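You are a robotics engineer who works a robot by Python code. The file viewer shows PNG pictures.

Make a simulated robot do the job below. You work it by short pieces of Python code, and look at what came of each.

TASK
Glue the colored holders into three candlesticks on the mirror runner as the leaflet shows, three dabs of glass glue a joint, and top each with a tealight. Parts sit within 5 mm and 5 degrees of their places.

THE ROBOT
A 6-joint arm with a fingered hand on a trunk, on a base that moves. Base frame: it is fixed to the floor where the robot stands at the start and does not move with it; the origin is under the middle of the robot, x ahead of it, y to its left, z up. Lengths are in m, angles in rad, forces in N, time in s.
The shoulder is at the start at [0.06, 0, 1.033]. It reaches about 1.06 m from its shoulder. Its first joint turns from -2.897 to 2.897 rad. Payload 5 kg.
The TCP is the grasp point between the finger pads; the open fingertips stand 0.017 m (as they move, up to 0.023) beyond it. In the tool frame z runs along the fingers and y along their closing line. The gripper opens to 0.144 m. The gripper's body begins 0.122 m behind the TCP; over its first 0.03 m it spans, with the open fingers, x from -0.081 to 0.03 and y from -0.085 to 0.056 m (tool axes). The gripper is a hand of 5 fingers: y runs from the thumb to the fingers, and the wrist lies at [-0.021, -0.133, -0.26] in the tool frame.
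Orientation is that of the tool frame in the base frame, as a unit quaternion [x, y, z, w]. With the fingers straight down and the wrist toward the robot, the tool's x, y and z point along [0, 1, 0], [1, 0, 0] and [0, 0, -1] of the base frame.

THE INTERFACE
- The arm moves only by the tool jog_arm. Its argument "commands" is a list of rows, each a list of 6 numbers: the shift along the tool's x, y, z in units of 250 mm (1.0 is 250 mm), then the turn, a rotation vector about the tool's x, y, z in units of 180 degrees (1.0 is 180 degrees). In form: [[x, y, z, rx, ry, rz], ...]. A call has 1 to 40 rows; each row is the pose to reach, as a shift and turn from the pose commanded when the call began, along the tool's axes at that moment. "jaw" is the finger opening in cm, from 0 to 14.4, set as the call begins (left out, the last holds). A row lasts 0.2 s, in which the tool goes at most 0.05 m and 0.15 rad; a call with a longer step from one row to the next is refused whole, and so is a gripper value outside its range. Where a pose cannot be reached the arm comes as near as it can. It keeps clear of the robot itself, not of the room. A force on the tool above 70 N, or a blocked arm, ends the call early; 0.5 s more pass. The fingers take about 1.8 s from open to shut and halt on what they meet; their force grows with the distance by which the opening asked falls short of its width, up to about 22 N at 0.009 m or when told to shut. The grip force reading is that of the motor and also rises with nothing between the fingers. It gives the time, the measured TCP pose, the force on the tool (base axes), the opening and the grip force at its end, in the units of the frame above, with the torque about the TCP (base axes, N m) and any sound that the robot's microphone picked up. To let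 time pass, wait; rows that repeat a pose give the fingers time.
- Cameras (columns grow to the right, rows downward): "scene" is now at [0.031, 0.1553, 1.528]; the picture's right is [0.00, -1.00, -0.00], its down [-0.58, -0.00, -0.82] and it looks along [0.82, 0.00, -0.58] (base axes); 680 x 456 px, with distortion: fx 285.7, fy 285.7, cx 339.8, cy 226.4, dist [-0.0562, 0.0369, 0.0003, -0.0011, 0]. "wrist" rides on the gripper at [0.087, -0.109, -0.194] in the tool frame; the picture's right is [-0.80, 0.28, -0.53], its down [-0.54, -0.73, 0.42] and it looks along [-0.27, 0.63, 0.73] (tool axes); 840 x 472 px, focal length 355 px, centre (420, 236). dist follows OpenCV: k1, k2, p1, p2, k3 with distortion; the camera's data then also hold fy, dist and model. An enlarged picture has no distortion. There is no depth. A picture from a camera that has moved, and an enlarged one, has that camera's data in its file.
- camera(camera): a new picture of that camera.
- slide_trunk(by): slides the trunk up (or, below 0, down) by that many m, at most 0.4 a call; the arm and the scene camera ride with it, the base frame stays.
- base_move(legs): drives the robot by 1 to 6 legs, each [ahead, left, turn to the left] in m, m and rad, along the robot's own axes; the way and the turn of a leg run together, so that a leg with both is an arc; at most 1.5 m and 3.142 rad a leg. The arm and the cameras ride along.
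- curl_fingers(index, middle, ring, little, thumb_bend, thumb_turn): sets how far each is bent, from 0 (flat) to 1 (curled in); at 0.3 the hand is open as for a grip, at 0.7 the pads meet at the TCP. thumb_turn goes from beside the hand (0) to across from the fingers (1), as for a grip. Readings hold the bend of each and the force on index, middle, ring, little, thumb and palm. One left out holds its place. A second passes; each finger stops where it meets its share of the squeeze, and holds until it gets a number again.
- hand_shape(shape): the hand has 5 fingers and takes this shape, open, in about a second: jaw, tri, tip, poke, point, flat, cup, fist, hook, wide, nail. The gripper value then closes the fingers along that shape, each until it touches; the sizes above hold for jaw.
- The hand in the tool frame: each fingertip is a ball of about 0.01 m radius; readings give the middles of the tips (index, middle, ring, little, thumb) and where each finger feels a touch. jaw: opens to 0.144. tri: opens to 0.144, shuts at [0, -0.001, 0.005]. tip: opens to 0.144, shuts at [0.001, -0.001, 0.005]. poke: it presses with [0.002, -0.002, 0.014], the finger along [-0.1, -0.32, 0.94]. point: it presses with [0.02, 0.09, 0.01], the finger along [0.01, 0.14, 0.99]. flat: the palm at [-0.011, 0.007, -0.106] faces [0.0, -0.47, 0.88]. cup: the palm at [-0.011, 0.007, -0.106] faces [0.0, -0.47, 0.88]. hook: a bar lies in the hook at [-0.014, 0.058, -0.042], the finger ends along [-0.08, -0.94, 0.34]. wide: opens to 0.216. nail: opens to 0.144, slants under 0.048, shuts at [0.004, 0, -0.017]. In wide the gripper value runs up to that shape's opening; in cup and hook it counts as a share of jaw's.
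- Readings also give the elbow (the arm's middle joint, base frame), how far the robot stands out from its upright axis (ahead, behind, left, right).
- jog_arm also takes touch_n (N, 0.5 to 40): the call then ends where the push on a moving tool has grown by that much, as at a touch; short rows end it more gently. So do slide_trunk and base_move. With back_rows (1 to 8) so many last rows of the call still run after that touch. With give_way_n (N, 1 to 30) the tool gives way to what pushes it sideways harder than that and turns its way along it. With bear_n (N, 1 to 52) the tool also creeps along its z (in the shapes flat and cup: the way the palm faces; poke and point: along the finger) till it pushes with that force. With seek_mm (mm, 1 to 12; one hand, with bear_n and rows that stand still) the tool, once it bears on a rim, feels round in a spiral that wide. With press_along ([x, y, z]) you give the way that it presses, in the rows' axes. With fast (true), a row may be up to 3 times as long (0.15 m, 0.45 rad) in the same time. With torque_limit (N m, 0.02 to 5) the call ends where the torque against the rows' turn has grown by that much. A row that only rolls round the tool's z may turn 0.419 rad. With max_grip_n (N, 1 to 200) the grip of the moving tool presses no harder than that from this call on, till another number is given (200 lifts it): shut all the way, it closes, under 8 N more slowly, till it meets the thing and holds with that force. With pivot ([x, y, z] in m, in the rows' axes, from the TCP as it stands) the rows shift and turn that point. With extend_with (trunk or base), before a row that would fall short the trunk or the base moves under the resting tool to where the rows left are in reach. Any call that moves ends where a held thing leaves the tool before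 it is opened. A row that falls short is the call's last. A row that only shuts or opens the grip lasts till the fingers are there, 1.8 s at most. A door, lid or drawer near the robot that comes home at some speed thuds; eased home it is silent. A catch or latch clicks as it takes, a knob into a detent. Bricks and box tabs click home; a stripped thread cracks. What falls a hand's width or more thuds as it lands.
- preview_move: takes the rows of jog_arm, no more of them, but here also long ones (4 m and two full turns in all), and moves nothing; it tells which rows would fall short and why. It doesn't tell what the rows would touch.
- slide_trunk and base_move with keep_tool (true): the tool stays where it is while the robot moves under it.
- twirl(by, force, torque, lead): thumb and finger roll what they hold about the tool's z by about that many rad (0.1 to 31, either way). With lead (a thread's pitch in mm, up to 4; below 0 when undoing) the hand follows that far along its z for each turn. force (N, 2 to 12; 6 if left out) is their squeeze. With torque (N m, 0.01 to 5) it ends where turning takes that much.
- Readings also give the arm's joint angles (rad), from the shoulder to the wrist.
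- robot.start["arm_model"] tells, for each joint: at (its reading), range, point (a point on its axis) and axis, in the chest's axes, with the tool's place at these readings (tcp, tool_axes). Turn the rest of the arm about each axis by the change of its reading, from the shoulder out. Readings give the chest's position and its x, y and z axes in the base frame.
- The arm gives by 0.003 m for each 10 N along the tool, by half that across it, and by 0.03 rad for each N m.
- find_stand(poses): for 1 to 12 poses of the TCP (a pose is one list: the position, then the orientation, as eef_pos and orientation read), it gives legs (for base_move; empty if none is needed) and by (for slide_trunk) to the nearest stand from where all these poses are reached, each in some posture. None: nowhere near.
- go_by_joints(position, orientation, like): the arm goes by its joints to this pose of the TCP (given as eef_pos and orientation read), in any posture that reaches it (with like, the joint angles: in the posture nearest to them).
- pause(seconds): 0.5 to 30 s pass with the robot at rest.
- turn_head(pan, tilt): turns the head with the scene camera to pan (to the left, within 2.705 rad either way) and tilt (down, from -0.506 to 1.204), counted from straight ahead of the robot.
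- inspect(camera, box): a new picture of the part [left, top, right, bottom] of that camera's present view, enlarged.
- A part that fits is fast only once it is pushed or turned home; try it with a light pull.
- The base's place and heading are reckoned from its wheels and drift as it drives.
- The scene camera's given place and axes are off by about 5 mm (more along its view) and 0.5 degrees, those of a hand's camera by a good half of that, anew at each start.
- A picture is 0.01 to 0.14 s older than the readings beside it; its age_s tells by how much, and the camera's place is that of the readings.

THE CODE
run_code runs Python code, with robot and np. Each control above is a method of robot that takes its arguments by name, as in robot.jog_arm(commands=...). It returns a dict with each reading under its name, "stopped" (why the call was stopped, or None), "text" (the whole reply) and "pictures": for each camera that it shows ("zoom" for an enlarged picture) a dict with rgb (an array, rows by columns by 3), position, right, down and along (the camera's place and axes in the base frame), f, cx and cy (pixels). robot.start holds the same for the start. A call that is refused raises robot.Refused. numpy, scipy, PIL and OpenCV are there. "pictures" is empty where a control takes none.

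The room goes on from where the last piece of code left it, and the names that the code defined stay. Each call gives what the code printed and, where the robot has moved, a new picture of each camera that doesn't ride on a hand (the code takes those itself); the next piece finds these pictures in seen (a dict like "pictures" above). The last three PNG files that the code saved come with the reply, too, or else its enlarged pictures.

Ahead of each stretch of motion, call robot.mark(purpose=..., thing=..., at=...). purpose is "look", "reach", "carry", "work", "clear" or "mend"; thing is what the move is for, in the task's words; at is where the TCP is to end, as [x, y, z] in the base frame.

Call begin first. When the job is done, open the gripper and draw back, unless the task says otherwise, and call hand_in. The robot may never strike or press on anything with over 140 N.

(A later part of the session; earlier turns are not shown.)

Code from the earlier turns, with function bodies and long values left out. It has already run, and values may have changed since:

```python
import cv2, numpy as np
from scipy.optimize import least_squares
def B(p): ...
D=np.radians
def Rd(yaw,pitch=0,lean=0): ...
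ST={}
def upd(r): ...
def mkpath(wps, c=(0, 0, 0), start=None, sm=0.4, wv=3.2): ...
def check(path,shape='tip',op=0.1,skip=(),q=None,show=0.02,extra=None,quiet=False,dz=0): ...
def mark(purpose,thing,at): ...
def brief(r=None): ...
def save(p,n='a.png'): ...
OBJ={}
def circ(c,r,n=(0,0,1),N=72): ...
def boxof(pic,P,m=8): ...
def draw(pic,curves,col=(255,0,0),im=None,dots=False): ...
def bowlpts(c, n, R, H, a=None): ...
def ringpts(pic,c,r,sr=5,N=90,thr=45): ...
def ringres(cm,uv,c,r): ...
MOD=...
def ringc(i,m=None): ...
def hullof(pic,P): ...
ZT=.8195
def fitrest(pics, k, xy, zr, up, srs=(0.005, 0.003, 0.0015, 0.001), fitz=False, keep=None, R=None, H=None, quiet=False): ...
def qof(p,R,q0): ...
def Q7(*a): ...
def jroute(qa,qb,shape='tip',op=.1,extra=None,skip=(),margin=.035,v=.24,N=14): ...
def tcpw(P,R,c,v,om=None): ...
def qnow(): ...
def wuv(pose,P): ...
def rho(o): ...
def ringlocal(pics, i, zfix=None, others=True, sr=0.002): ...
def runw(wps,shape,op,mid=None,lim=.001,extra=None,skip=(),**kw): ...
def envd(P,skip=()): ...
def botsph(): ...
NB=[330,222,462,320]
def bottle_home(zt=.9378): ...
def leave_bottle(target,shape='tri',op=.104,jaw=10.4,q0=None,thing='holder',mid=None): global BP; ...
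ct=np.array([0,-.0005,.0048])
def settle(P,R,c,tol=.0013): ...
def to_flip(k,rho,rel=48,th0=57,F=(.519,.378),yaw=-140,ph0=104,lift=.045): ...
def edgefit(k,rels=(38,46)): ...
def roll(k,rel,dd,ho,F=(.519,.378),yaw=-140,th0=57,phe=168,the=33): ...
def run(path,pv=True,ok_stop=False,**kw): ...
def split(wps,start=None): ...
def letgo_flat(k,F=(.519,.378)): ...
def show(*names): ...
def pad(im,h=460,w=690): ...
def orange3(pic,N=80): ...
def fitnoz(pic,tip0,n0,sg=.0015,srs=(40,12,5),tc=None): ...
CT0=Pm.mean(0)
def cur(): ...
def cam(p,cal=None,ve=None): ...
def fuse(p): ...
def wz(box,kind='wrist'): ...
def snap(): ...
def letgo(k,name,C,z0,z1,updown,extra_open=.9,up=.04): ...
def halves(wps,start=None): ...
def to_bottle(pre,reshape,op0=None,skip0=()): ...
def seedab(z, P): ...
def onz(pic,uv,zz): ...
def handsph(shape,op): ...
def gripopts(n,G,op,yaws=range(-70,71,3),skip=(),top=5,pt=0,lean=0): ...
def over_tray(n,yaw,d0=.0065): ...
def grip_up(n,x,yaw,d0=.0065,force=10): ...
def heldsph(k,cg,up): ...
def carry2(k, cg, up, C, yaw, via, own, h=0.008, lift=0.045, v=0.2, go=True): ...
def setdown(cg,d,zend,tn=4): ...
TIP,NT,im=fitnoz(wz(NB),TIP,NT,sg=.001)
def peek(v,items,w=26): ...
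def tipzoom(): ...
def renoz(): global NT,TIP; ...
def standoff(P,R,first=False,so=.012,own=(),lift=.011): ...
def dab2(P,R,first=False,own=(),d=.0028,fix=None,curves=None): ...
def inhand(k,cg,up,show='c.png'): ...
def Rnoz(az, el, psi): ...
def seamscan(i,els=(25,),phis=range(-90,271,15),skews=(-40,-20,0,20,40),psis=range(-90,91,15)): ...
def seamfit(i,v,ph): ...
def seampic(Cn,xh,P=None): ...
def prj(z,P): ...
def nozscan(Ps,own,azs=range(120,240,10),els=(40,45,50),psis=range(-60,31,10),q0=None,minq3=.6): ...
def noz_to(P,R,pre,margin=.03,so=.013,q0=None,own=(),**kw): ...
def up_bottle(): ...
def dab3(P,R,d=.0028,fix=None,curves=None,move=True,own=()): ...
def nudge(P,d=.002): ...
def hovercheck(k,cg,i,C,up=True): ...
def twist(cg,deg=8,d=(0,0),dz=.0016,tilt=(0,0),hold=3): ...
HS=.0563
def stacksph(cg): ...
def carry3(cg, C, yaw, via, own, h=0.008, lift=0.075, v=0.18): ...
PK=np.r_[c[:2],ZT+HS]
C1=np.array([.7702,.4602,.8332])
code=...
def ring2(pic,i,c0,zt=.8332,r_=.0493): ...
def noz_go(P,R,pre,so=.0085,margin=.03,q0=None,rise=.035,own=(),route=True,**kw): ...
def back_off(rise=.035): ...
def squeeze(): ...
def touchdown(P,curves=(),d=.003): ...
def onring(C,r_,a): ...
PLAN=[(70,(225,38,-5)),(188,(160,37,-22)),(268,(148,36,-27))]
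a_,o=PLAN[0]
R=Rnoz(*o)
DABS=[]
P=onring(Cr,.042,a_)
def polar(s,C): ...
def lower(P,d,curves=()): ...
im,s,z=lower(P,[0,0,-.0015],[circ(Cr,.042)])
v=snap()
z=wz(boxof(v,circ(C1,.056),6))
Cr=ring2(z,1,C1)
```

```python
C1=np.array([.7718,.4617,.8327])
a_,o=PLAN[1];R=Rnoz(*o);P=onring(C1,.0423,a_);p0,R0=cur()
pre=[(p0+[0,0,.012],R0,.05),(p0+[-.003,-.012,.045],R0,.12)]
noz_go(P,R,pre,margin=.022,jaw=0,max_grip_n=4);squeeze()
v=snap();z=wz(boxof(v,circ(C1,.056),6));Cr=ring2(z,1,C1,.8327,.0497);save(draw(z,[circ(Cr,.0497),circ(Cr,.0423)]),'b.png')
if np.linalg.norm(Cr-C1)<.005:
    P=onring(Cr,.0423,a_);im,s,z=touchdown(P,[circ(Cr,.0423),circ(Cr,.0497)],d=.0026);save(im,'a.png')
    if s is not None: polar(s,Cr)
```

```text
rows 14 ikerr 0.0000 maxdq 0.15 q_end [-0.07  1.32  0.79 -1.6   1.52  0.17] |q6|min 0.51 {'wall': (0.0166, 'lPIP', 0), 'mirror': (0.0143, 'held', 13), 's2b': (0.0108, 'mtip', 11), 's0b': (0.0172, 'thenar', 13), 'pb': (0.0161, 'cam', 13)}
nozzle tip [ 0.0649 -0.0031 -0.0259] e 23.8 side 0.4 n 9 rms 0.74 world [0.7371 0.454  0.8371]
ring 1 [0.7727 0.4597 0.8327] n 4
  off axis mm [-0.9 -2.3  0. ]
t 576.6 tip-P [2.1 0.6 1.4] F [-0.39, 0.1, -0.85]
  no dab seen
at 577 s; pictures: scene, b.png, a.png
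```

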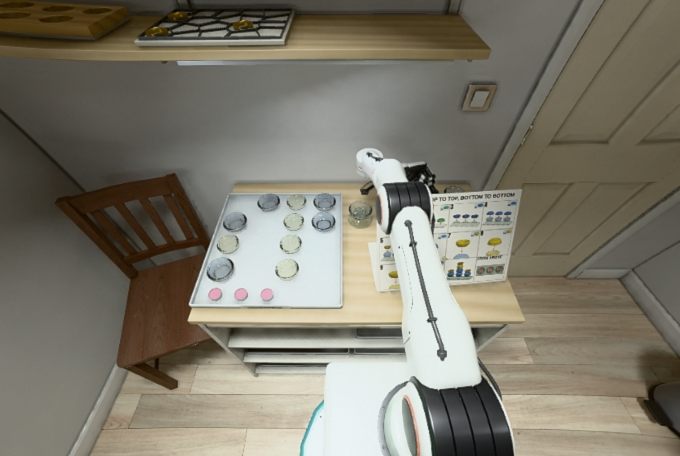

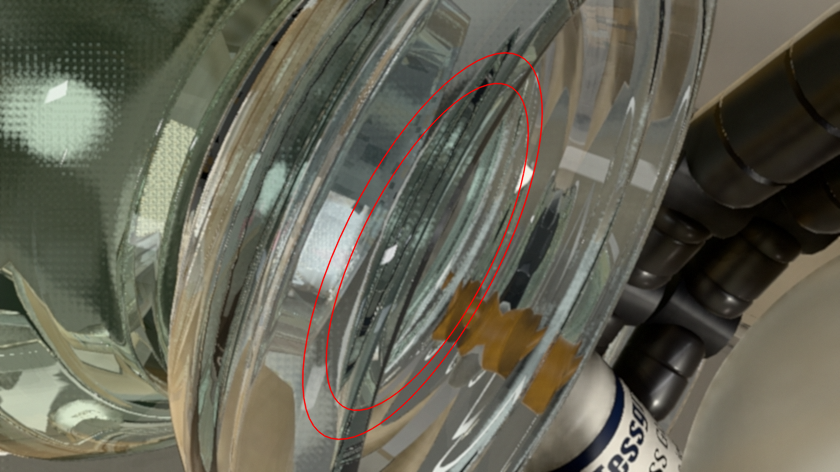

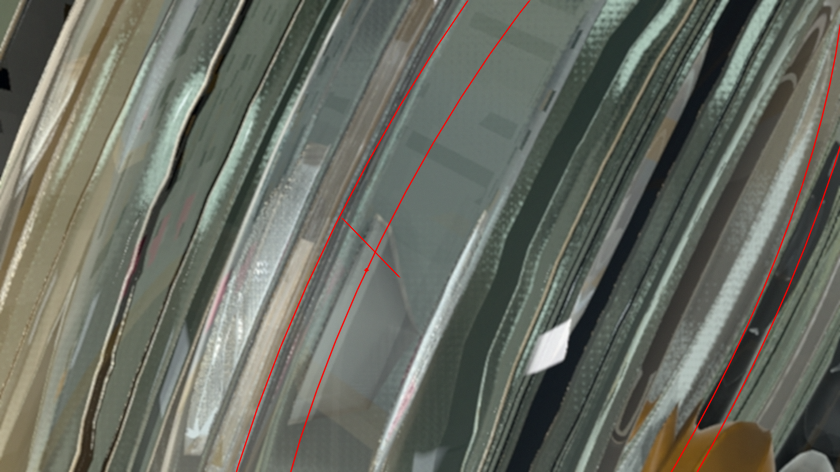

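```python
code='''
def sight(cp,P,own=()):
    L=P+(cp-P)*np.linspace(.06,1,40)[:,None]
    return min(d.min() for k,d in envd(L,('table','mirror')+tuple(own)).items())
'''
open('/workdir/lib54.py','w').write(code);exec(code)
e0=D(24.1);TIP=np.array([.0646,-.0036,-.0261]);NT=np.array([np.cos(e0),-.009,-np.sin(e0)]);NT/=np.linalg.norm(NT)
C1=np.array([.772,.4613,.8327]);P2=onring(C1,.0415,188)
for a_ in (245,255,265,272):
    P=onring(C1,.0423,a_);oo=nozscan([P],('mirror',),azs=range(130,240,5),els=(36,),psis=range(-55,21,5),minq3=.6);res=[]
    for o in oo:
        R=Rnoz(*o[1:4]);cp=P+R@(CT0-TIP);s3=sight(cp,P);s2=sight(cp,P2)
        if s3>.002 and o[0]>.004: res.append(o[:4]+(round(s3,3),round(s2,3)))
    print(a_,res[:6])
```

```text
245 [(0.0077, 165, 36, -25, np.float64(0.008), np.float64(-0.005)), (0.0054, 170, 36, -25, np.float64(0.016), np.float64(-0.001)), (0.0052, 170, 36, -20, np.float64(0.008), np.float64(-0.006)), (0.0042, 175, 36, -25, np.float64(0.023), np.float64(0.002))]
255 [(0.0078, 160, 36, -25, np.float64(0.002), np.float64(-0.01))]
265 [(0.0054, 155, 36, -30, np.float64(0.003), np.float64(-0.008)), (0.0041, 160, 36, -25, np.float64(0.003), np.float64(-0.01))]
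272 [(0.006, 155, 36, -30, np.float64(0.003), np.float64(-0.008))]
at 577 s; pictures: none, as the robot has not moved
```

```python
for a_,o in ((262,(155,36,-30)),(262,(152,36,-35)),(262,(150,36,-38)),(255,(160,36,-30)),(255,(158,36,-33)),(250,(163,36,-28))):
    P=onring(C1,.0423,a_);R=Rnoz(*o);cp=P+R@(CT0-TIP);print(a_,o,'sight %.3f'%sight(cp,P),'cap %.3f'%sight(cp,P-R@NT*.04),cp,end=' ')
    check([(P-R@NT*s_-R@TIP,R) for s_ in (.017,.003)],'tri',.03,extra=botsph()[1:],skip=('mirror',),show=.016)
```

```text
262 (155, 36, -30) sight 0.003 cap 0.006 [0.5804 0.4075 0.9051] rows 2 ikerr 0.0000 maxdq 0.42 q_end [-0.04  1.14  1.17 -1.7   1.38  0.53] |q6|min 1.37 {'s2b': (0.0082, 'mtip', 0), 'pb': (0.0069, 'cam', 1)}
262 (152, 36, -35) sight 0.007 cap 0.009 [0.5782 0.4034 0.8983] rows 2 ikerr 0.0000 maxdq 0.48 q_end [-0.05  1.13  1.23 -1.76  1.39  0.64] |q6|min 1.38 {'leaflet': (0.0125, 'forearm', 1), 's2b': (0.0126, 'mtip', 1), 'pb': (-0.0004, 'cam', 1)}
262 (150, 36, -38) sight 0.009 cap 0.011 [0.5768 0.4018 0.8938] rows 2 ikerr 0.0000 maxdq 0.54 q_end [-0.06  1.12  1.25 -1.8   1.41  0.7 ] |q6|min 1.39 {'leaflet': (0.0069, 'forearm', 0), 's2b': (0.0151, 'mtip', 1), 'pb': (-0.0052, 'cam', 1)}
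255 (160, 36, -30) sight 0.011 cap 0.014 [0.5771 0.3924 0.9051] rows 2 ikerr 0.0000 maxdq 0.49 q_end [-0.04  1.1   1.26 -1.74  1.3   0.59] |q6|min 1.28 {'leaflet': (0.0137, 'forearm', 1), 's2b': (0.0031, 'mtip', 0), 'pb': (0.0054, 'cam', 1)}
255 (158, 36, -33) sight 0.013 cap 0.015 [0.5759 0.3904 0.9012] rows 2 ikerr 0.0000 maxdq 0.52 q_end [-0.05  1.09  1.29 -1.78  1.31  0.66] |q6|min 1.29 {'leaflet': (0.0081, 'forearm', 1), 's2b': (0.006, 'mtip', 0), 'pb': (0.0013, 'cam', 1)}
250 (163, 36, -28) sight 0.011 cap 0.014 [0.5752 0.3897 0.9076] rows 2 ikerr 0.0000 maxdq 0.49 q_end [-0.04  1.1   1.26 -1.73  1.27  0.56] |q6|min 1.25 {'leaflet': (0.0153, 'forearm', 1), 's2b': (0.0004, 'mtip', 0), 'pb': (0.0072, 'cam', 1)}
at 577 s; pictures: none, as the robot has not moved
```

```python
a_=264;R=Rnoz(155,36,-30);P=onring(C1,.0423,a_);p0,R0=cur()
noz_go(P,R,[(p0+[0,0,.016],R0,.05)],route=False,rise=.012,jaw=0,max_grip_n=4);brief()
upd(robot.jog_arm(commands=[[0]*6]*3,jaw=0,max_grip_n=10))
t_,n_,im=fitnoz(wz(NB),TIP,NT,sg=.001);save(im,'c.png')
v=snap();z=wz(boxof(v,circ(C1,.056),6));Cr=ring2(z,1,C1,.8327,.0497);save(draw(z,[circ(Cr,.0497),circ(Cr,.0423),P2]),'b.png')
```

```text
rows 7 ikerr 0.0000 maxdq 0.17 q_end [-0.03  1.13  1.19 -1.7   1.37  0.54] |q6|min 1.37 {'mirror': (0.0137, 'held', 6), 's2': (0.0167, 'itip', 6), 's2b': (0.0076, 'mtip', 5), 'pb': (0.0121, 'cam', 6)}
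t 578.6 tcp [0.8251 0.3942 0.8827] pinch [0.8229 0.3879 0.8746] F [-1.302  -3.5376  4.7   ] M [ 0.2252 -0.1086 -0.03  ] open 0.0214 ff [2.4, 10.0, 0.1, 0.1, 6.4, 0.0] tips [0.0123 0.018  0.0058] [ 0.0013 -0.0299  0.0048] q [-0.033  1.119  1.203 -1.705  1.377  0.546]
  > touch: [[0.0126, 0.0102, 0.0049], [-0.0077, 0.0504, -0.005], -, -, [-0.0002, -0.0217, 0.0047]]
nozzle tip [ 0.064  -0.0038 -0.0276] e 25.4 side 0.5 n 80 rms 0.35 world [0.7723 0.4154 0.8407]
ring 1 [0.7726 0.462  0.8324] n 34
at 579 s; pictures: scene, c.png, b.png
```

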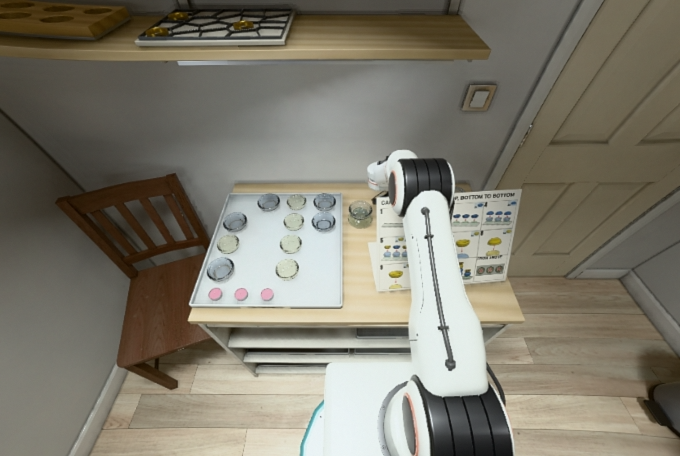

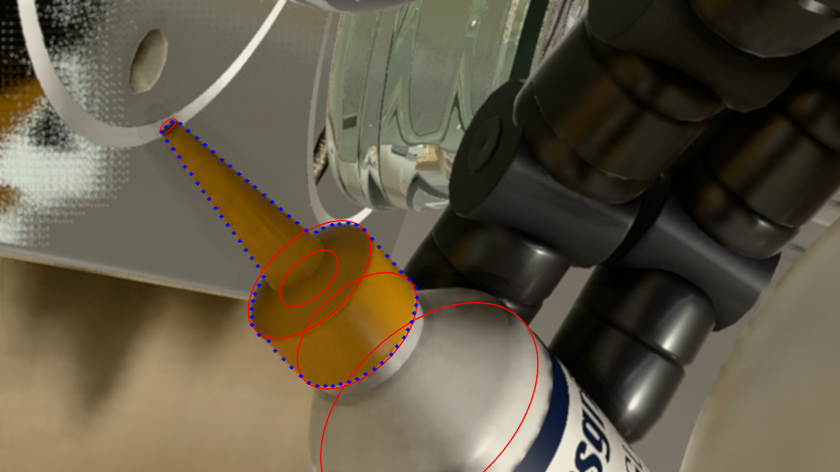

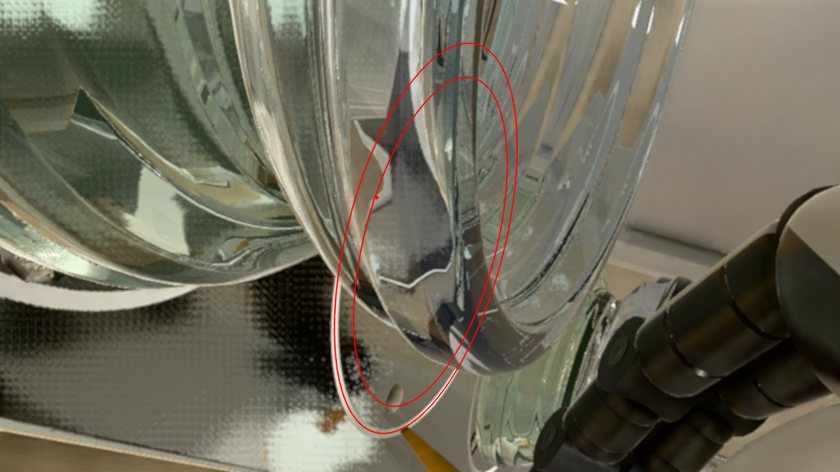

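```python
_handsph1=handsph
code='''
def handsph(shape,op):
    nm,S,rr=_handsph1(shape,op)
    if shape in('tri','tip') and op<.06:
        k=(.06-op)/.03;y=op/2+.01
        add=[('iBack',.012,y+.002+.012*k,-.008,.0125),('iBack2',.012,y+.002+.02*k,-.028,.013)]+([('mBack',-.012,y+.002+.012*k,-.008,.0125),('mBack2',-.012,y+.002+.02*k,-.028,.013)] if shape=='tri' else [])
        add+=[('tBack',0,-y-.002-.01*k,-.012,.013)]
        nm=nm+[a[0] for a in add];S=np.r_[S,[a[1:4] for a in add]];rr=np.r_[rr,[a[4] for a in add]]
    return nm,S,rr
'''
open('/workdir/lib55.py','w').write(code);exec(code)
TIP,NT=t_,n_;brief();p,R=cur();print('touch at',p+R@np.array([-.0077,.0504,-.005]));check([(p,R)],'tri',.03,show=.016,skip=('mirror',))
for a_,o in ((256,(148,36,-30)),(256,(145,36,-30)),(250,(148,36,-30)),(250,(150,36,-31)),(256,(148,38,-29)),(256,(142,36,-33))):
    P=onring(Cr,.0423,a_);R=Rnoz(*o);cp=P+R@(CT0-TIP);print(a_,o,'sight %.3f'%sight(cp,P),'cap %.3f'%sight(cp,P-R@NT*.04),end=' ')
    check([(P-R@NT*s_-R@TIP,R) for s_ in (.009,.003)],'tri',.03,extra=botsph()[1:],skip=('mirror',),show=.016)
```

```text
t 579.3 tcp [0.8243 0.3942 0.8821] pinch [0.8226 0.3885 0.8743] F [-2.8112 -4.4662  4.    ] M [ 0.2259 -0.1227  0.01  ] open 0.0227 ff [4.8, 13.8, 0.0, 0.1, 12.4, 0.0] tips [0.0123 0.018  0.0058] [ 0.0008 -0.0285  0.0046] q [-0.033  1.119  1.204 -1.705  1.377  0.546]
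  > mean force: [-4.7, -1.15, 3.98]
  > touch: [[0.012, 0.0108, 0.004], [-0.0128, 0.0115, 0.0056], -, -, [0.0002, -0.0212, 0.004]]
touch at [0.8487 0.4389 0.8876]
rows 1 ikerr 0.0000 maxdq 0.01 q_end [-0.03  1.12  1.2  -1.7   1.38  0.54] |q6|min 1.38 {'s2': (0.0133, 'iBack', 0), 's2b': (-0.0027, 'mBack', 0), 'pb': (0.0128, 'cam', 0)}
256 (148, 36, -30) sight -0.009 cap -0.007 rows 2 ikerr 0.0000 maxdq 0.20 q_end [-0.04  1.24  0.98 -1.65  1.55  0.37] |q6|min 1.54 {'s2': (0.0138, 'iBack', 1), 's2b': (0.0001, 'mBack', 0), 's0b': (0.0159, 'cam', 0), 'pb': (0.0082, 'cam', 1)}
256 (145, 36, -30) sight -0.013 cap -0.008 rows 2 ikerr 0.0000 maxdq 0.27 q_end [-0.04  1.28  0.91 -1.64  1.61  0.33] |q6|min 1.60 {'s2': (0.0149, 'iBack', 1), 's2b': (0.002, 'mBack2', 1), 's0b': (0.0133, 'cam', 0), 'pb': (0.0124, 'cam', 1)}
250 (148, 36, -30) sight -0.009 cap -0.007 rows 2 ikerr 0.0000 maxdq 0.21 q_end [-0.05  1.25  0.97 -1.65  1.55  0.36] |q6|min 1.55 {'s2b': (0.0022, 'mBack', 0), 'pb': (0.0067, 'cam', 1)}
250 (150, 36, -31) sight -0.004 cap -0.004 rows 2 ikerr 0.0000 maxdq 0.14 q_end [-0.05  1.21  1.04 -1.67  1.5   0.42] |q6|min 1.49 {'s2b': (0.0011, 'mBack', 0), 'pb': (0.0027, 'cam', 1)}
256 (148, 38, -29) sight -0.009 cap -0.009 rows 2 ikerr 0.0000 maxdq 0.27 q_end [-0.05  1.28  0.91 -1.67  1.6   0.3 ] |q6|min 1.59 {'s2': (0.0147, 'iBack', 1), 's2b': (0.0008, 'mBack', 0), 's0b': (0.0141, 'cam', 0), 'pb': (0.0054, 'cam', 1)}
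256 (142, 36, -33) sight -0.012 cap -0.009 rows 2 ikerr 0.0000 maxdq 0.26 q_end [-0.05  1.28  0.92 -1.67  1.64  0.37] |q6|min 1.63 {'s2b': (0.0055, 'mBack2', 1), 's0b': (0.0124, 'cam', 0), 'pb': (0.0098, 'cam', 1)}
at 579 s; pictures: none, as the robot has not moved
```

```python
for a_ in (240,250,258):
    P=onring(Cr,.0423,a_);oo=nozscan([P-np.array([-.8*.003,.4*.003,-.0018])],('mirror',),azs=range(128,160,3),els=(34.5,37,40),psis=range(-42,-12,3),minq3=.5)
    print(a_,[o[:4]+(o[6][2],) for o in oo[:6]])
```

```text
240 [(0.0113, 140, 34.5, -33, 0.9), (0.0108, 137, 34.5, -33, 0.8), (0.0101, 143, 37, -30, 0.8), (0.0095, 137, 34.5, -36, 0.9), (0.0087, 143, 34.5, -33, 0.9), (0.0085, 140, 34.5, -30, 0.8)]
250 [(0.0108, 137, 34.5, -36, 0.9), (0.0102, 134, 34.5, -36, 0.8), (0.01, 134, 34.5, -39, 0.9), (0.0089, 140, 37, -33, 0.8), (0.008, 137, 34.5, -33, 0.8), (0.0072, 140, 34.5, -36, 1.0)]
258 [(0.0099, 134, 34.5, -39, 0.9), (0.0087, 134, 34.5, -36, 0.8), (0.0085, 131, 34.5, -42, 0.9), (0.0082, 137, 37, -36, 0.8), (0.0075, 137, 34.5, -36, 0.9), (0.007, 131, 34.5, -39, 0.8)]
at 579 s; pictures: none, as the robot has not moved
```

```python
a_=259;R=Rnoz(134,35,-39);P=onring(Cr,.0423,a_);p0,R0=cur();n=R@NT
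wps=[(p0+[-.003,-.007,.007],R0,.04),tcpw(P-n*.015+[0,0,.002],R,TIP,.06,.45),tcpw(P-n*.0085,R,TIP,.04)]
pa=mkpath(wps,sm=.2);check(pa[1:],'tri',.03,extra=botsph()[1:],skip=('mirror',),show=.016);run(pa,jaw=0,max_grip_n=4,touch_n=6,ok_stop=True);brief()
upd(robot.jog_arm(commands=[[0]*6]*3,jaw=0,max_grip_n=10));brief()
t_,n_,im=fitnoz(wz(NB),TIP,NT,sg=.001);save(im,'c.png');v=snap();save(draw(v,[circ(Cr,.0497),circ(ringc(0)+[.0022,0,-.0006],.0497)]),'b.png')
```

```text
rows 6 ikerr 0.0000 maxdq 0.09 q_end [-0.05  1.28  0.92 -1.71  1.71  0.45] |q6|min 1.39 {'s2b': (0.007, 'mBack', 0), 's0b': (0.0078, 'cam', 4), 'pb': (0.0124, 'cam', 2)}
t 581.2 tcp [0.8108 0.3782 0.878 ] pinch [0.8083 0.3735 0.8697] F [ 0.3494  0.0891 -0.8   ] M [ 0.0208  0.0082 -0.04  ] open 0.0228 ff [2.9, 2.6, 0.0, 0.0, 5.4, 0.0] tips [0.0127 0.0195 0.0057] [ 0.0002 -0.0299  0.0049] q [-0.052  1.283  0.923 -1.714  1.719  0.445]
  > touch: [[0.0118, 0.0109, 0.0038], [-0.0121, 0.0131, 0.0064], -, -, [-0.0007, -0.02, 0.0044]]
t 581.9 tcp [0.811  0.3782 0.8783] pinch [0.8091 0.3742 0.87  ] F [-0.0148  0.2825 -1.    ] M [-0.0282 -0.0015 -0.01  ] open 0.0224 ff [6.1, 4.7, 0.0, 0.1, 10.9, 0.0] tips [0.0127 0.0195 0.0057] [ 0.0002 -0.0282  0.0049] q [-0.052  1.281  0.925 -1.714  1.717  0.445]
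  > mean force: [0.11, 0.16, -0.54]
  > touch: [[0.0117, 0.0119, 0.0054], [-0.0115, 0.0131, 0.0061], -, -, [0.0004, -0.019, 0.0035]]
nozzle tip [ 0.0519 -0.0022 -0.0456] e 42.5 side 0.7 n 17 rms 1.06 world [0.7627 0.4229 0.8555]
at 582 s; pictures: scene, c.png, b.png
```

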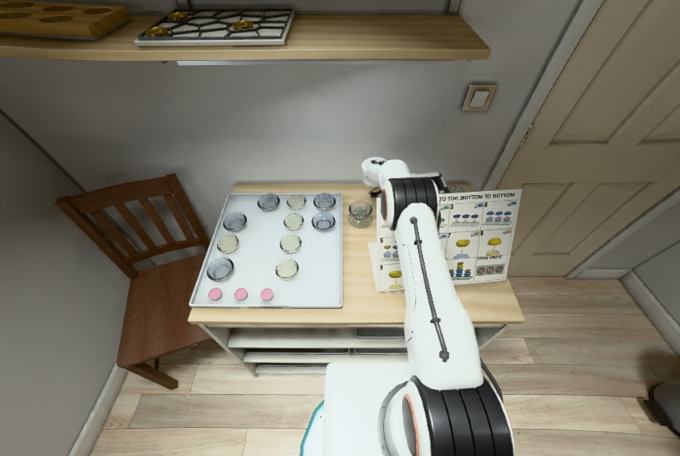

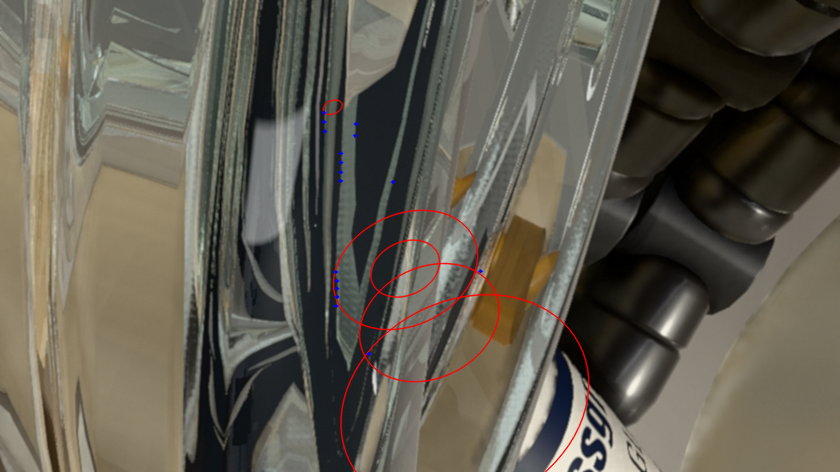

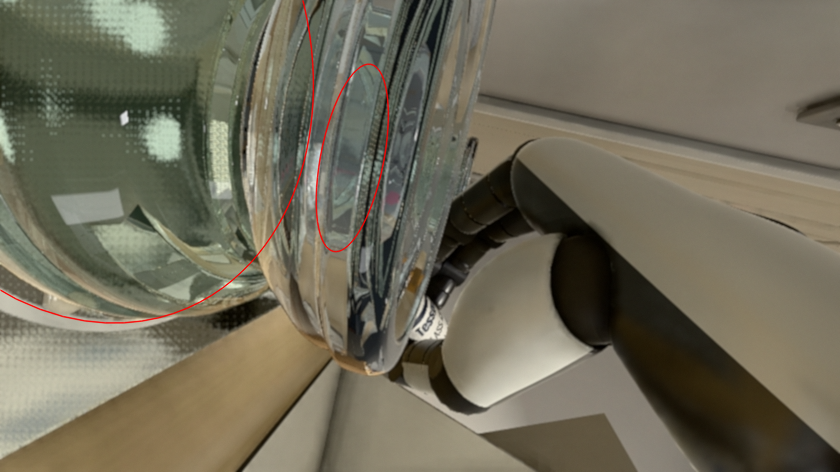

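```python
TIP=np.array([.064,-.0030,-.0275]);p,R_=cur();n=R_@NT;e=P-n*.0022-(p+R_@TIP);print(e*1000)
run([(p+e*.65,R_),(p+e,R_),(p+e,R_),(p+e,R_),(p+e,R_)],pv=False);DABS.append(ST['r']['time']);brief();snap();p,R_=cur();print('tip-P',((p+R_@TIP-P)*1000).round(1),DABS)
```

```text
[-3.6026  3.5026 -2.4212]
t 583.0 tcp [0.8078 0.3822 0.8758] pinch [0.806  0.3782 0.8672] F [ 0.2898 -0.1265 -0.1   ] M [0.0067 0.0074 0.01  ] open 0.0226 ff [5.9, 4.9, 0.1, 0.0, 11.1, 0.0] tips [0.0127 0.0195 0.0057] [ 0.0007 -0.0279  0.0052] q [-0.058  1.302  0.892 -1.714  1.728  0.429]
  > mean force: [-0.18, -0.27, -0.27]
  > touch: [[0.0124, 0.0123, 0.005], [-0.0116, 0.0125, 0.0058], -, -, [-0.0003, -0.0198, 0.0046]]
tip-P [ 2.3 -1.   1.3] [571.7, 576.6, 583.0]
at 583 s; pictures: scene
```

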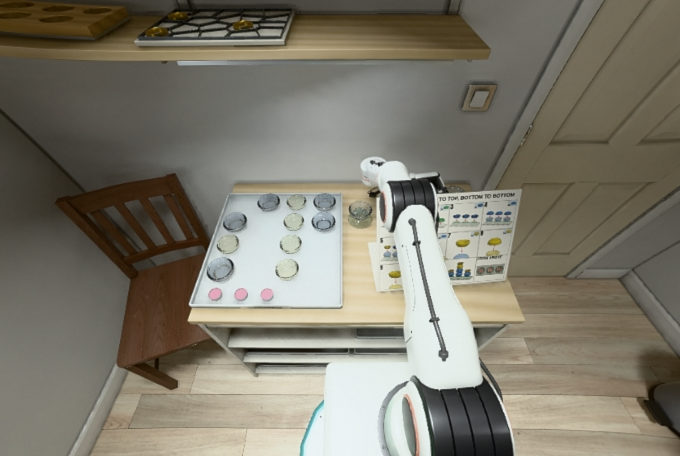

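```python
p0,R0=cur();Rl=Rnoz(190,30,-35);tl=np.array([.775,.455,.915]);cp=tl+Rl@(CT0-TIP);print(cp,sight(cp,P2),sight(cp,P),wuv((tl-Rl@TIP,Rl),np.array([P2,P,onring(Cr,.0423,70)])))
wps=[(p0-R0@NT*.006+[0,0,.006],R0,.05),(p0-R0@NT*.006+[0,0,.05],R0,.12),tcpw(tl,Rl,TIP,.15,.65)]
mark('look','glue dabs on the middle ring',wps[-1][0]);runw(wps,'tri',.03,extra=botsph()[1:],lim=.003,jaw=0,max_grip_n=4)
v=snap();z=wz(boxof(v,circ(C1,.056),6));Cr=ring2(z,1,C1,.8327,.0497);save(draw(z,[circ(Cr,.0497),circ(Cr,.0423)]),'a.png');renoz()
```

```text
[0.6438 0.3288 0.9951] 0.01704437359954637 0.049737018294978244 [[195.7205 143.4443]
 [166.0038 233.4315]
 [274.7916 189.4322]]
rows 11 ikerr 0.0000 maxdq 0.16 q_end [ 0.09  0.78  1.62 -2.15  0.65  0.98] |q6|min 0.65 {'leaflet': (-0.0021, 'j6', 10), 's2b': (0.0095, 'iBack2', 0), 's0b': (0.0128, 'cam', 0)}
Traceback (most recent call last):
  File "code203", line 3, in <module>
    mark('look','glue dabs on the middle ring',wps[-1][0]);runw(wps,'tri',.03,extra=botsph()[1:],lim=.003,jaw=0,max_grip_n=4)
                                                           ~~~~^^^^^^^^^^^^^^^^^^^^^^^^^^^^^^^^^^^^^^^^^^^^^^^^^^^^^^^^^^^^^^
Halt: unsafe -0.0021
at 583 s; pictures: none, as the robot has not moved
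```

```python
best=[]
for tl in ([.775,.48,.905],[.775,.495,.90],[.785,.49,.91]):
    for o in ((195,32,-25),(200,32,-20),(205,32,-15),(190,32,-28)):
        tl=np.array(tl);Rl=Rnoz(*o);cp=tl+Rl@(CT0-TIP)
        wps=[(p0-R0@NT*.006+[0,0,.006],R0,.05),(p0-R0@NT*.006+[0,0,.05],R0,.12),tcpw(tl,Rl,TIP,.15,.65)]
        oo=check(mkpath(wps)[3:],'tri',.03,extra=botsph()[1:],quiet=True);m=min(v_[0] for v_ in oo['best'].values());best.append((min(m,sight(cp,P2)*2),m,tl,o,wps))
best.sort(key=lambda b:-b[0]);print([b[:4] for b in best[:3]]);wps=best[0][4]
mark('look','glue dabs on the middle ring',wps[-1][0]);runw(wps,'tri',.03,extra=botsph()[1:],lim=.003,jaw=0,max_grip_n=4)
v=snap();z=wz(boxof(v,circ(C1,.056),6));Cr=ring2(z,1,C1,.8327,.0497);save(draw(z,[circ(Cr,.0497),circ(Cr,.0423)]),'a.png');renoz()
```

```text
[(0.0207, 0.0207, array([0.785, 0.49 , 0.91 ]), (205, 32, -15)), (np.float64(0.019618543368124106), 0.0212, array([0.785, 0.49 , 0.91 ]), (200, 32, -20)), (np.float64(0.018224698054851794), 0.0222, array([0.785, 0.49 , 0.91 ]), (195, 32, -25))]
rows 12 ikerr 0.0000 maxdq 0.14 q_end [ 0.07  0.96  1.24 -1.54  0.66  0.09] |q6|min 0.66 {'s2b': (0.0094, 'iBack2', 0), 's0b': (0.0126, 'cam', 0)}
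ring 1 [0.7724 0.4611 0.8322] n 70
nozzle tip [ 0.0624 -0.0024 -0.0297] e 27.7 side 0.5 n 80 rms 0.30 world [0.7835 0.4911 0.9132]
at 586 s; pictures: scene, a.png
```

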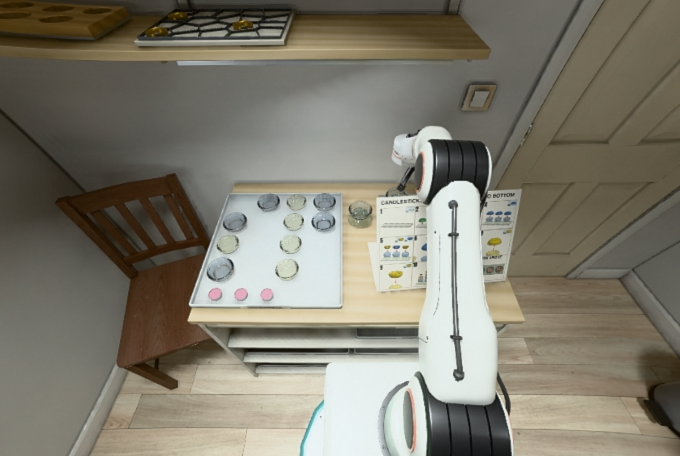

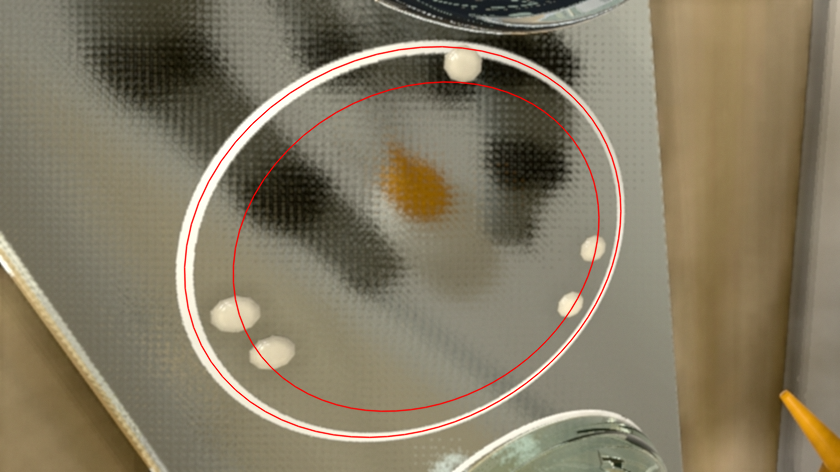

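```python
for a_ in (135,146,192,204):
    P=onring(Cr,.0423,a_);P[2]=.8327;oo=nozscan([P],('mirror',),azs=range(165,236,5),els=(36,40),psis=range(-35,11,5),minq3=.6);res=[]
    for o in oo:
        R=Rnoz(*o[1:4]);cp=P+R@(CT0-TIP);s3=sight(cp,P)
        if s3>.002 and o[0]>.003: res.append(o[:4]+(round(float(s3),3),))
    print(a_,res[:6])
```

```text
135 [(0.0062, 215, 36, -15, 0.003), (0.0055, 220, 36, -10, 0.003)]
146 []
192 []
204 []
at 586 s; pictures: none, as the robot has not moved
```

```python
a_=134;R=Rnoz(215,36,-14);P=onring(Cr,.0423,a_);P[2]=.8327;n=R@NT
wps=[tcpw(P-n*.017+[0,0,.03],R,TIP,.12),tcpw(P-n*.017,R,TIP,.07),tcpw(P-n*.0085,R,TIP,.04)];pa=mkpath(wps)
o=check(pa+[(P-n*.002-R@TIP,R)],'tri',.03,extra=botsph()[1:],skip=('mirror',),show=.016)
if min(v_[0] for v_ in o['best'].values())>.003:
    mark('mend','glass glue, missing dab on the middle ring',P-R@TIP);run(pa);brief()
    upd(robot.jog_arm(commands=[[0]*6]*3,jaw=0,max_grip_n=10));t_,n_,im=fitnoz(wz(NB),TIP,NT,sg=.001);save(im,'c.png')
    v=snap();z=wz(boxof(v,circ(C1,.056),6));Cr=ring2(z,1,C1,.8327,.0497);save(draw(z,[circ(Cr,.0497),circ(Cr,.0423),P]),'b.png')
```

```text
rows 9 ikerr 0.0000 maxdq 0.14 q_end [ 0.    1.07  1.31 -2.    0.67  0.46] |q6|min 0.64 {'leaflet': (0.009, 'forearm', 8), 's0b': (0.0096, 'body1', 8)}
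t 587.9 tcp [0.7921 0.5298 0.8782] pinch [0.7965 0.5238 0.8711] F [ 0.1491  1.2115 -0.5   ] M [-0.0208 -0.0082 -0.03  ] open 0.025 ff [2.8, 2.6, 0.0, 0.0, 5.3, 0.0] tips [0.0133 0.0189 0.0062] [ 0.0016 -0.0277  0.005 ] q [ 0.012  1.059  1.312 -1.997  0.654  0.457]
  > touch: [[0.0118, 0.0125, 0.0036], [-0.0129, 0.0133, 0.0052], -, -, [-0.0009, -0.0195, 0.0043]]
nozzle tip [ 0.0625 -0.0032 -0.0288] e 27.0 side -0.5 n 74 rms 0.39 world [0.7497 0.4937 0.8361]
ring 1 [0.773  0.4615 0.8329] n 80
at 589 s; pictures: scene, c.png, b.png
```

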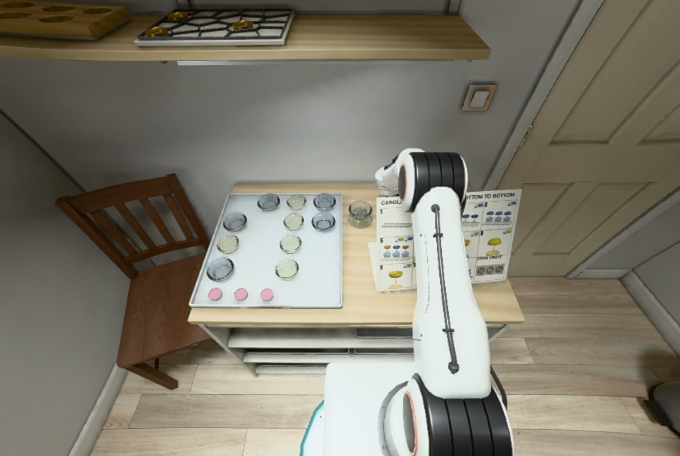

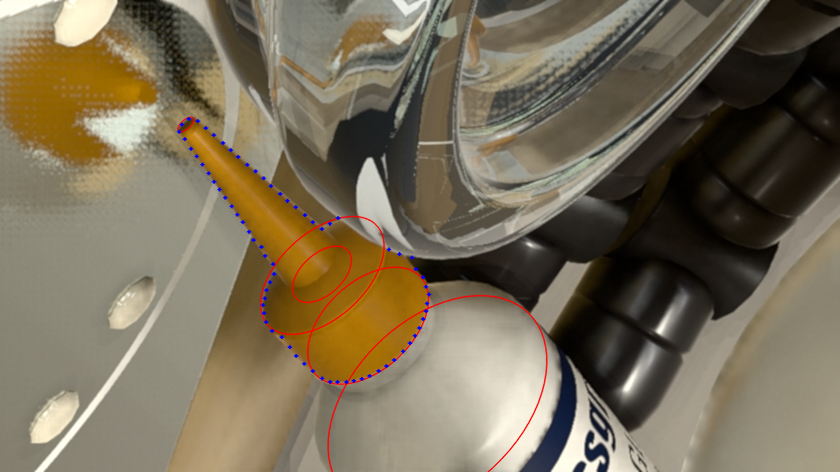

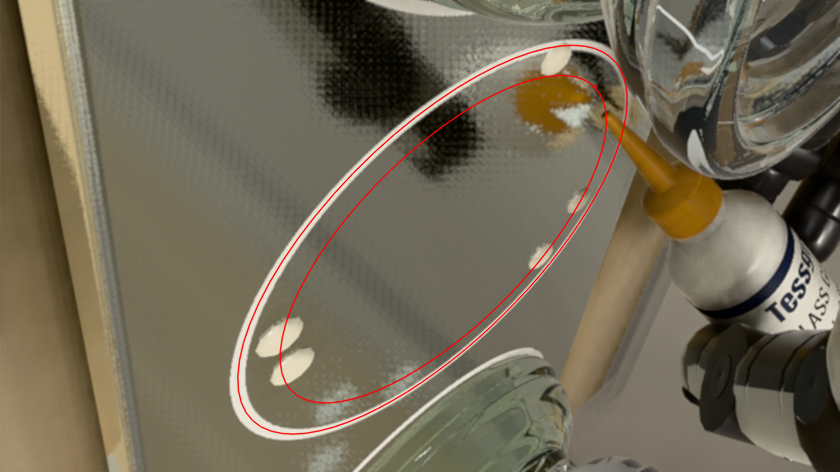

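```python
TIP,NT=t_,n_;P=onring(Cr,.0423,a_);im,s,z=touchdown(P,[circ(Cr,.0423),circ(Cr,.0497)],d=.0024);save(im,'a.png')
if s is not None: polar(s,Cr)
```

```text
off axis mm [-1.8  1.4  0.8]
t 589.5 tip-P [1.1 2.4 1.5] F [-0.44, 0.12, -0.48]
  dab seen, area 2909 off mm [ 0.4 -0.5  0. ]
  r 41.6 angle 134
at 590 s; pictures: scene, a.png
```

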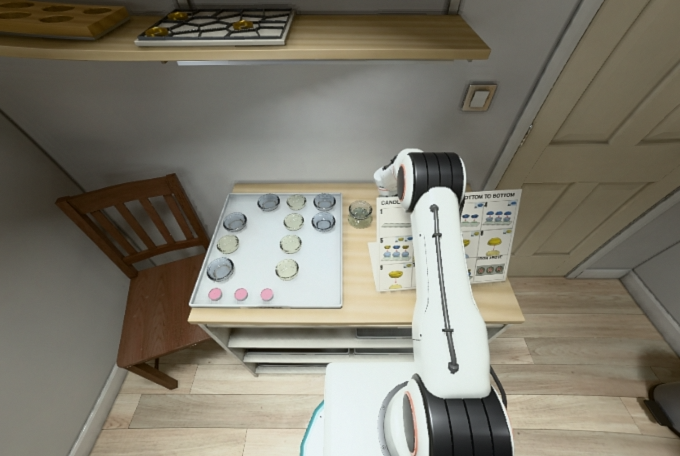

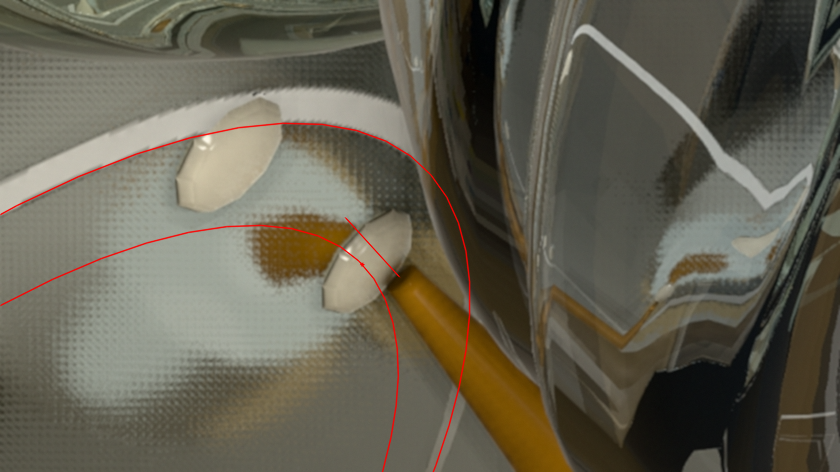

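```python
bottle_home()
Rp=Rd(-40);G=PK-[0,0,.0068]
leave_bottle([tcpw(G+[0,0,.075],Rp,ct,.2),tcpw(G+[0,0,.034],Rp,ct,.1)],op=.0966,jaw=9.7,thing='green and blue pair');brief()
v=snap();z=wz(boxof(v,np.r_[circ(np.r_[PK[:2],ZT],.052),circ(PK,.046)],8))
x,im=fitrest([z],'b',PK[:2],PK[2],True,srs=(.002,.0012),keep=lambda P:(P[:,1]>PK[1]+.015));xg,im2=fitrest([z],'g',PK[:2],ZT,False,srs=(.003,.0015),keep=lambda P:(P[:,0]<PK[0]-.012))
save(draw(z,[hullof(z,bowlpts(xg,[0,0,-1],MOD['R']['g'],.03))],col=(0,255,0),im=im[0]),'a.png');print(ST['r']['time']-DABS[0])
```

```text
stop: stopped in row 3: the force on the tool changed by as much a
bottle tip [0.3831 0.0849 0.938 ] t 598.3
rows 52 ikerr 0.0000 maxdq 0.23 q_end [-0.26  0.67  1.66 -1.16  0.74  1.52] |q6|min 0.65 {}
t 611.8 tcp [0.5205 0.4004 0.9057] pinch [0.5146 0.4041 0.9014] F [0.0522 0.3568 0.1   ] M [ 0.0149 -0.0134  0.02  ] open 0.0938 ff [0.0, 0.0, 0.1, 0.0, 0.1, 0.0] tips [0.0136 0.0583 0.0046] [ 0.0001 -0.0602  0.0039] q [-0.26   0.677  1.658 -1.155  0.749  1.511]
rest [0.5203 0.401  0.8758] n [45] rms 0.51
rest [0.5209 0.3991 0.8195] n [50] rms 0.44
40.09999999999991
at 612 s; pictures: scene, a.png
```

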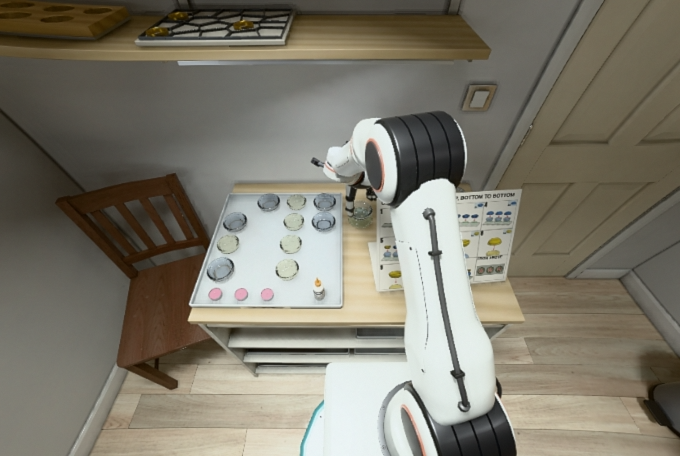

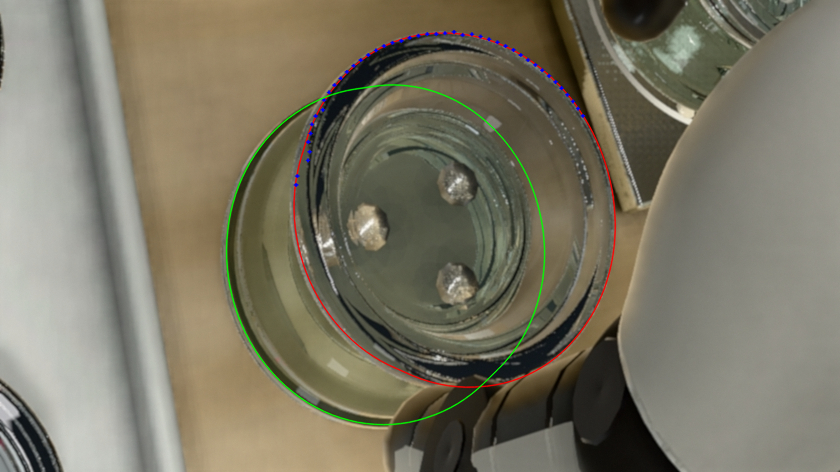

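```python
G=np.array([.5203,.4002,PK[2]-.0068]);mark('reach','green and blue pair',G);run(mkpath([(G+[0,0,.008],Rp,.07),(G,Rp,.03)],ct,sm=.2),pv=False)
upd(robot.jog_arm(commands=[[0]*6]*2,jaw=0,max_grip_n=14));brief();v=snap();p,R=cur();cg=R.T@(np.r_[G[:2],PK[2]]-p)
z=wz(boxof(v,np.r_[circ(np.r_[PK[:2],ZT],.052),circ(PK,.046)],8));xg,im2=fitrest([z],'g',G[:2],ZT,False,srs=(.003,.0015),keep=lambda P:(P[:,0]<PK[0]-.012));cgg=R.T@(xg-p);print(cg,cgg);save(im2[0],'c.png')
del OBJ['pb'],OBJ['pg'];C=np.array([.7712,.4597,.8327+HS])
carry3(cg,C,-40,[(.60,.43,.965),(.72,.457,.968),(.768,.4595,.955)],(),h=.006,lift=.07,v=.2);brief()
v=snap();p,R=cur();z=wz(boxof(v,np.r_[circ(C-[0,0,HS],.056),circ(C,.046)],8));Cn=ringlocal([z],1);gg=p+R@cgg;cp=cam(z)['position'];C2=cp+(Cn-cp)*(cp[2]-.8330)/(cp[2]-Cn[2])
print('green by model',gg,'green-ring',((gg-C2)*1000).round(1),ST['r']['time']-DABS[0])
save(draw(z,[circ(Cn,.0489)],col=(255,255,0),im=draw(z,[hullof(z,bowlpts(gg,[0,0,-1],MOD['R']['g'],.03))])),'a.png')
```

```text
t 614.6 tcp [0.5201 0.3986 0.8739] pinch [0.5143 0.4008 0.869 ] F [-0.0374 -0.6392  1.    ] M [ 0.0141  0.0007 -0.03  ] open 0.0786 ff [4.8, 3.5, 0.0, 0.0, 8.7, 0.0] tips [0.0116 0.049  0.0063] [ 0.0001 -0.053   0.0034] q [-0.262  0.731  1.663 -1.225  0.71   1.623]
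  > mean force: [0.25, 0.25, 0.09]
  > touch: [[0.0107, 0.0413, 0.0039], [-0.0095, 0.04, 0.0042], -, -, [0.0005, -0.0433, 0.0042]]
rest [0.5188 0.3969 0.8195] n [48] rms 0.27
[ 0.0007  0.001  -0.0014] [-0.0002 -0.0026  0.0549]
rows 17 ikerr 0.0000 maxdq 0.08 q_end [ 0.17  0.81  1.47 -0.97  0.49  1.12] |q6|min 0.49 {'trayrim': (0.0226, 'held', 0), 's2': (0.0166, 'held', 16), 's0': (0.0213, 'held', 16), 's2b': (0.0175, 'mtip', 16), 's0b': (0.0157, 'held', 6)}
t 619.0 tcp [0.7708 0.46   0.8924] pinch [0.7644 0.4624 0.8882] F [ 0.5428  0.4532 -2.8   ] M [-0.0067 -0.0074  0.03  ] open 0.0762 ff [7.2, 6.1, 0.0, 0.0, 13.4, 0.0] tips [0.0127 0.0484 0.0051] [ 0.0001 -0.053   0.0034] q [ 0.168  0.805  1.47  -0.97   0.487  1.117]
  > touch: [[0.0119, 0.0416, 0.0037], [-0.0101, 0.0395, 0.0045], -, -, [0.0003, -0.0426, 0.0039]]
ring 1 [0.7702 0.4597 0.8349] shift mm [ 0.8 -1.8  1.6] n [(0, 14), (1, 41), (2, 0)]
green by model [0.7698 0.4581 0.8383] green-ring [-1.4 -1.8  5.3] 47.299999999999955
at 619 s; pictures: scene, c.png, a.png
```

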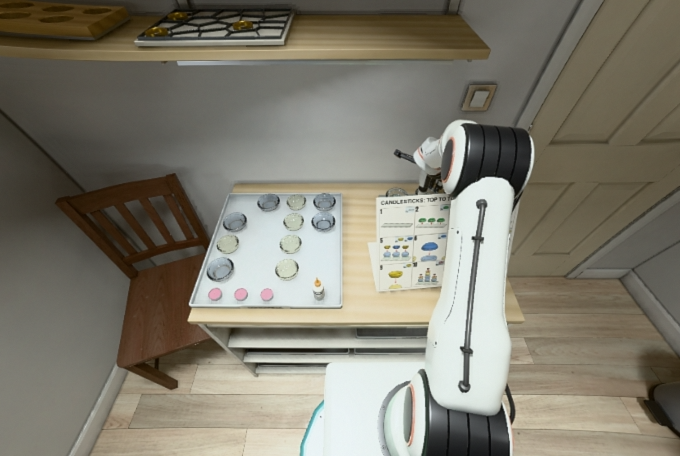

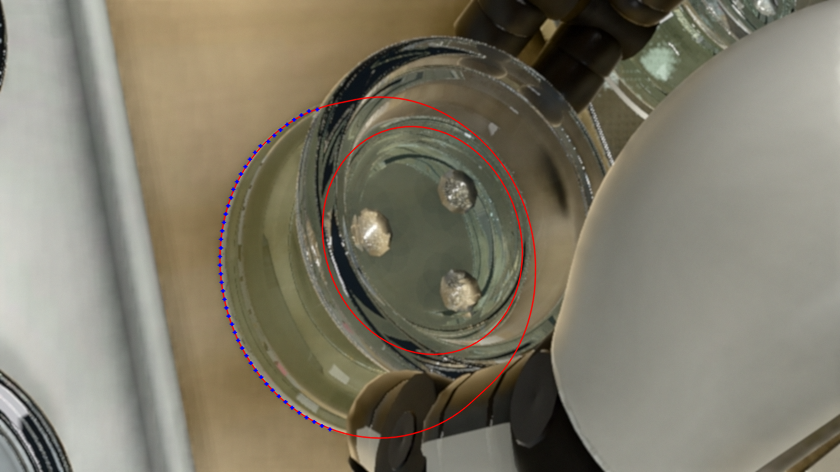

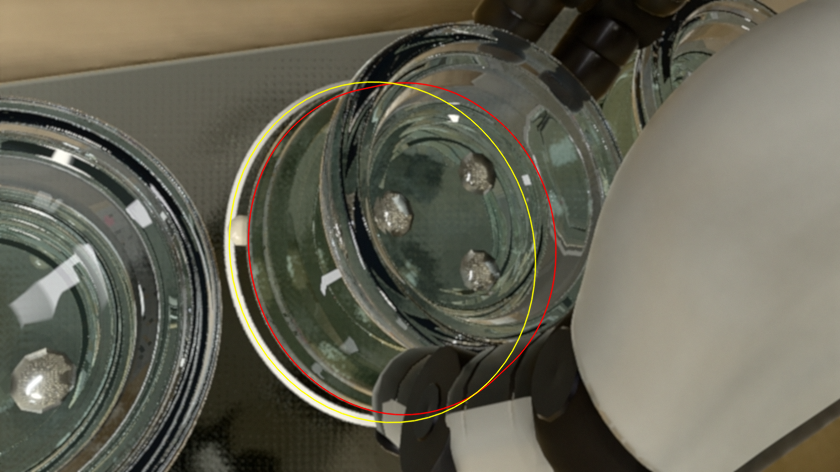

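```python
c,v=setdown(cg,[.0012,.0015],C[2]-.0003,tn=5)
def mirrorpeek(i,angs,r_=.042):
    v=snap();p,R=cur();C=ringc(i)+[.001,-.0018,0];z=wz(boxof(v,np.r_[circ(C,.056),circ(C+[0,0,HS],.046)],8));Cn=ringlocal([z],i)
    save(draw(z,[hullof(z,bowlpts(Cn,[0,0,-1],MOD['R']['g'],.03))],col=(0,255,0)),'a.png');save(peek(v,[('%d'%a_,onring(Cn,r_,a_)) for a_ in angs],w=18),'b.png');return Cn,z
Cn,z=mirrorpeek(1,(134,168,262,284,72,45))
```

```text
stop: stopped in row 5: the force on the tool changed by as much a
t 621.0 tcp [0.772  0.4623 0.8865] pinch [0.7657 0.4641 0.8825] F [-0.1191 -0.4311 -2.3   ] M [-0.0067 -0.0074  0.03  ] open 0.076 ff [7.9, 6.3, 0.0, 0.1, 13.9, 0.0] tips [0.0119 0.0477 0.0046] [ 0.0001 -0.053   0.0034] q [ 0.168  0.819  1.461 -0.976  0.483  1.127]
  > touch: [[0.0123, 0.0411, 0.0038], [-0.0099, 0.0383, 0.0038], -, -, [0.0017, -0.0438, 0.0042]]
  > stopped in row 5: the force on the tool changed by as much as was asked; the commanded pose now lies on the row's line, as far along as the tool got
held by model [0.7719 0.4624 0.8877] since first dab 49.3
ring 1 [0.7692 0.4617 0.8343] shift mm [-0.3  0.2  1. ] n [(0, 10), (1, 14), (2, 0)]
at 621 s; pictures: scene, a.png, b.png
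```

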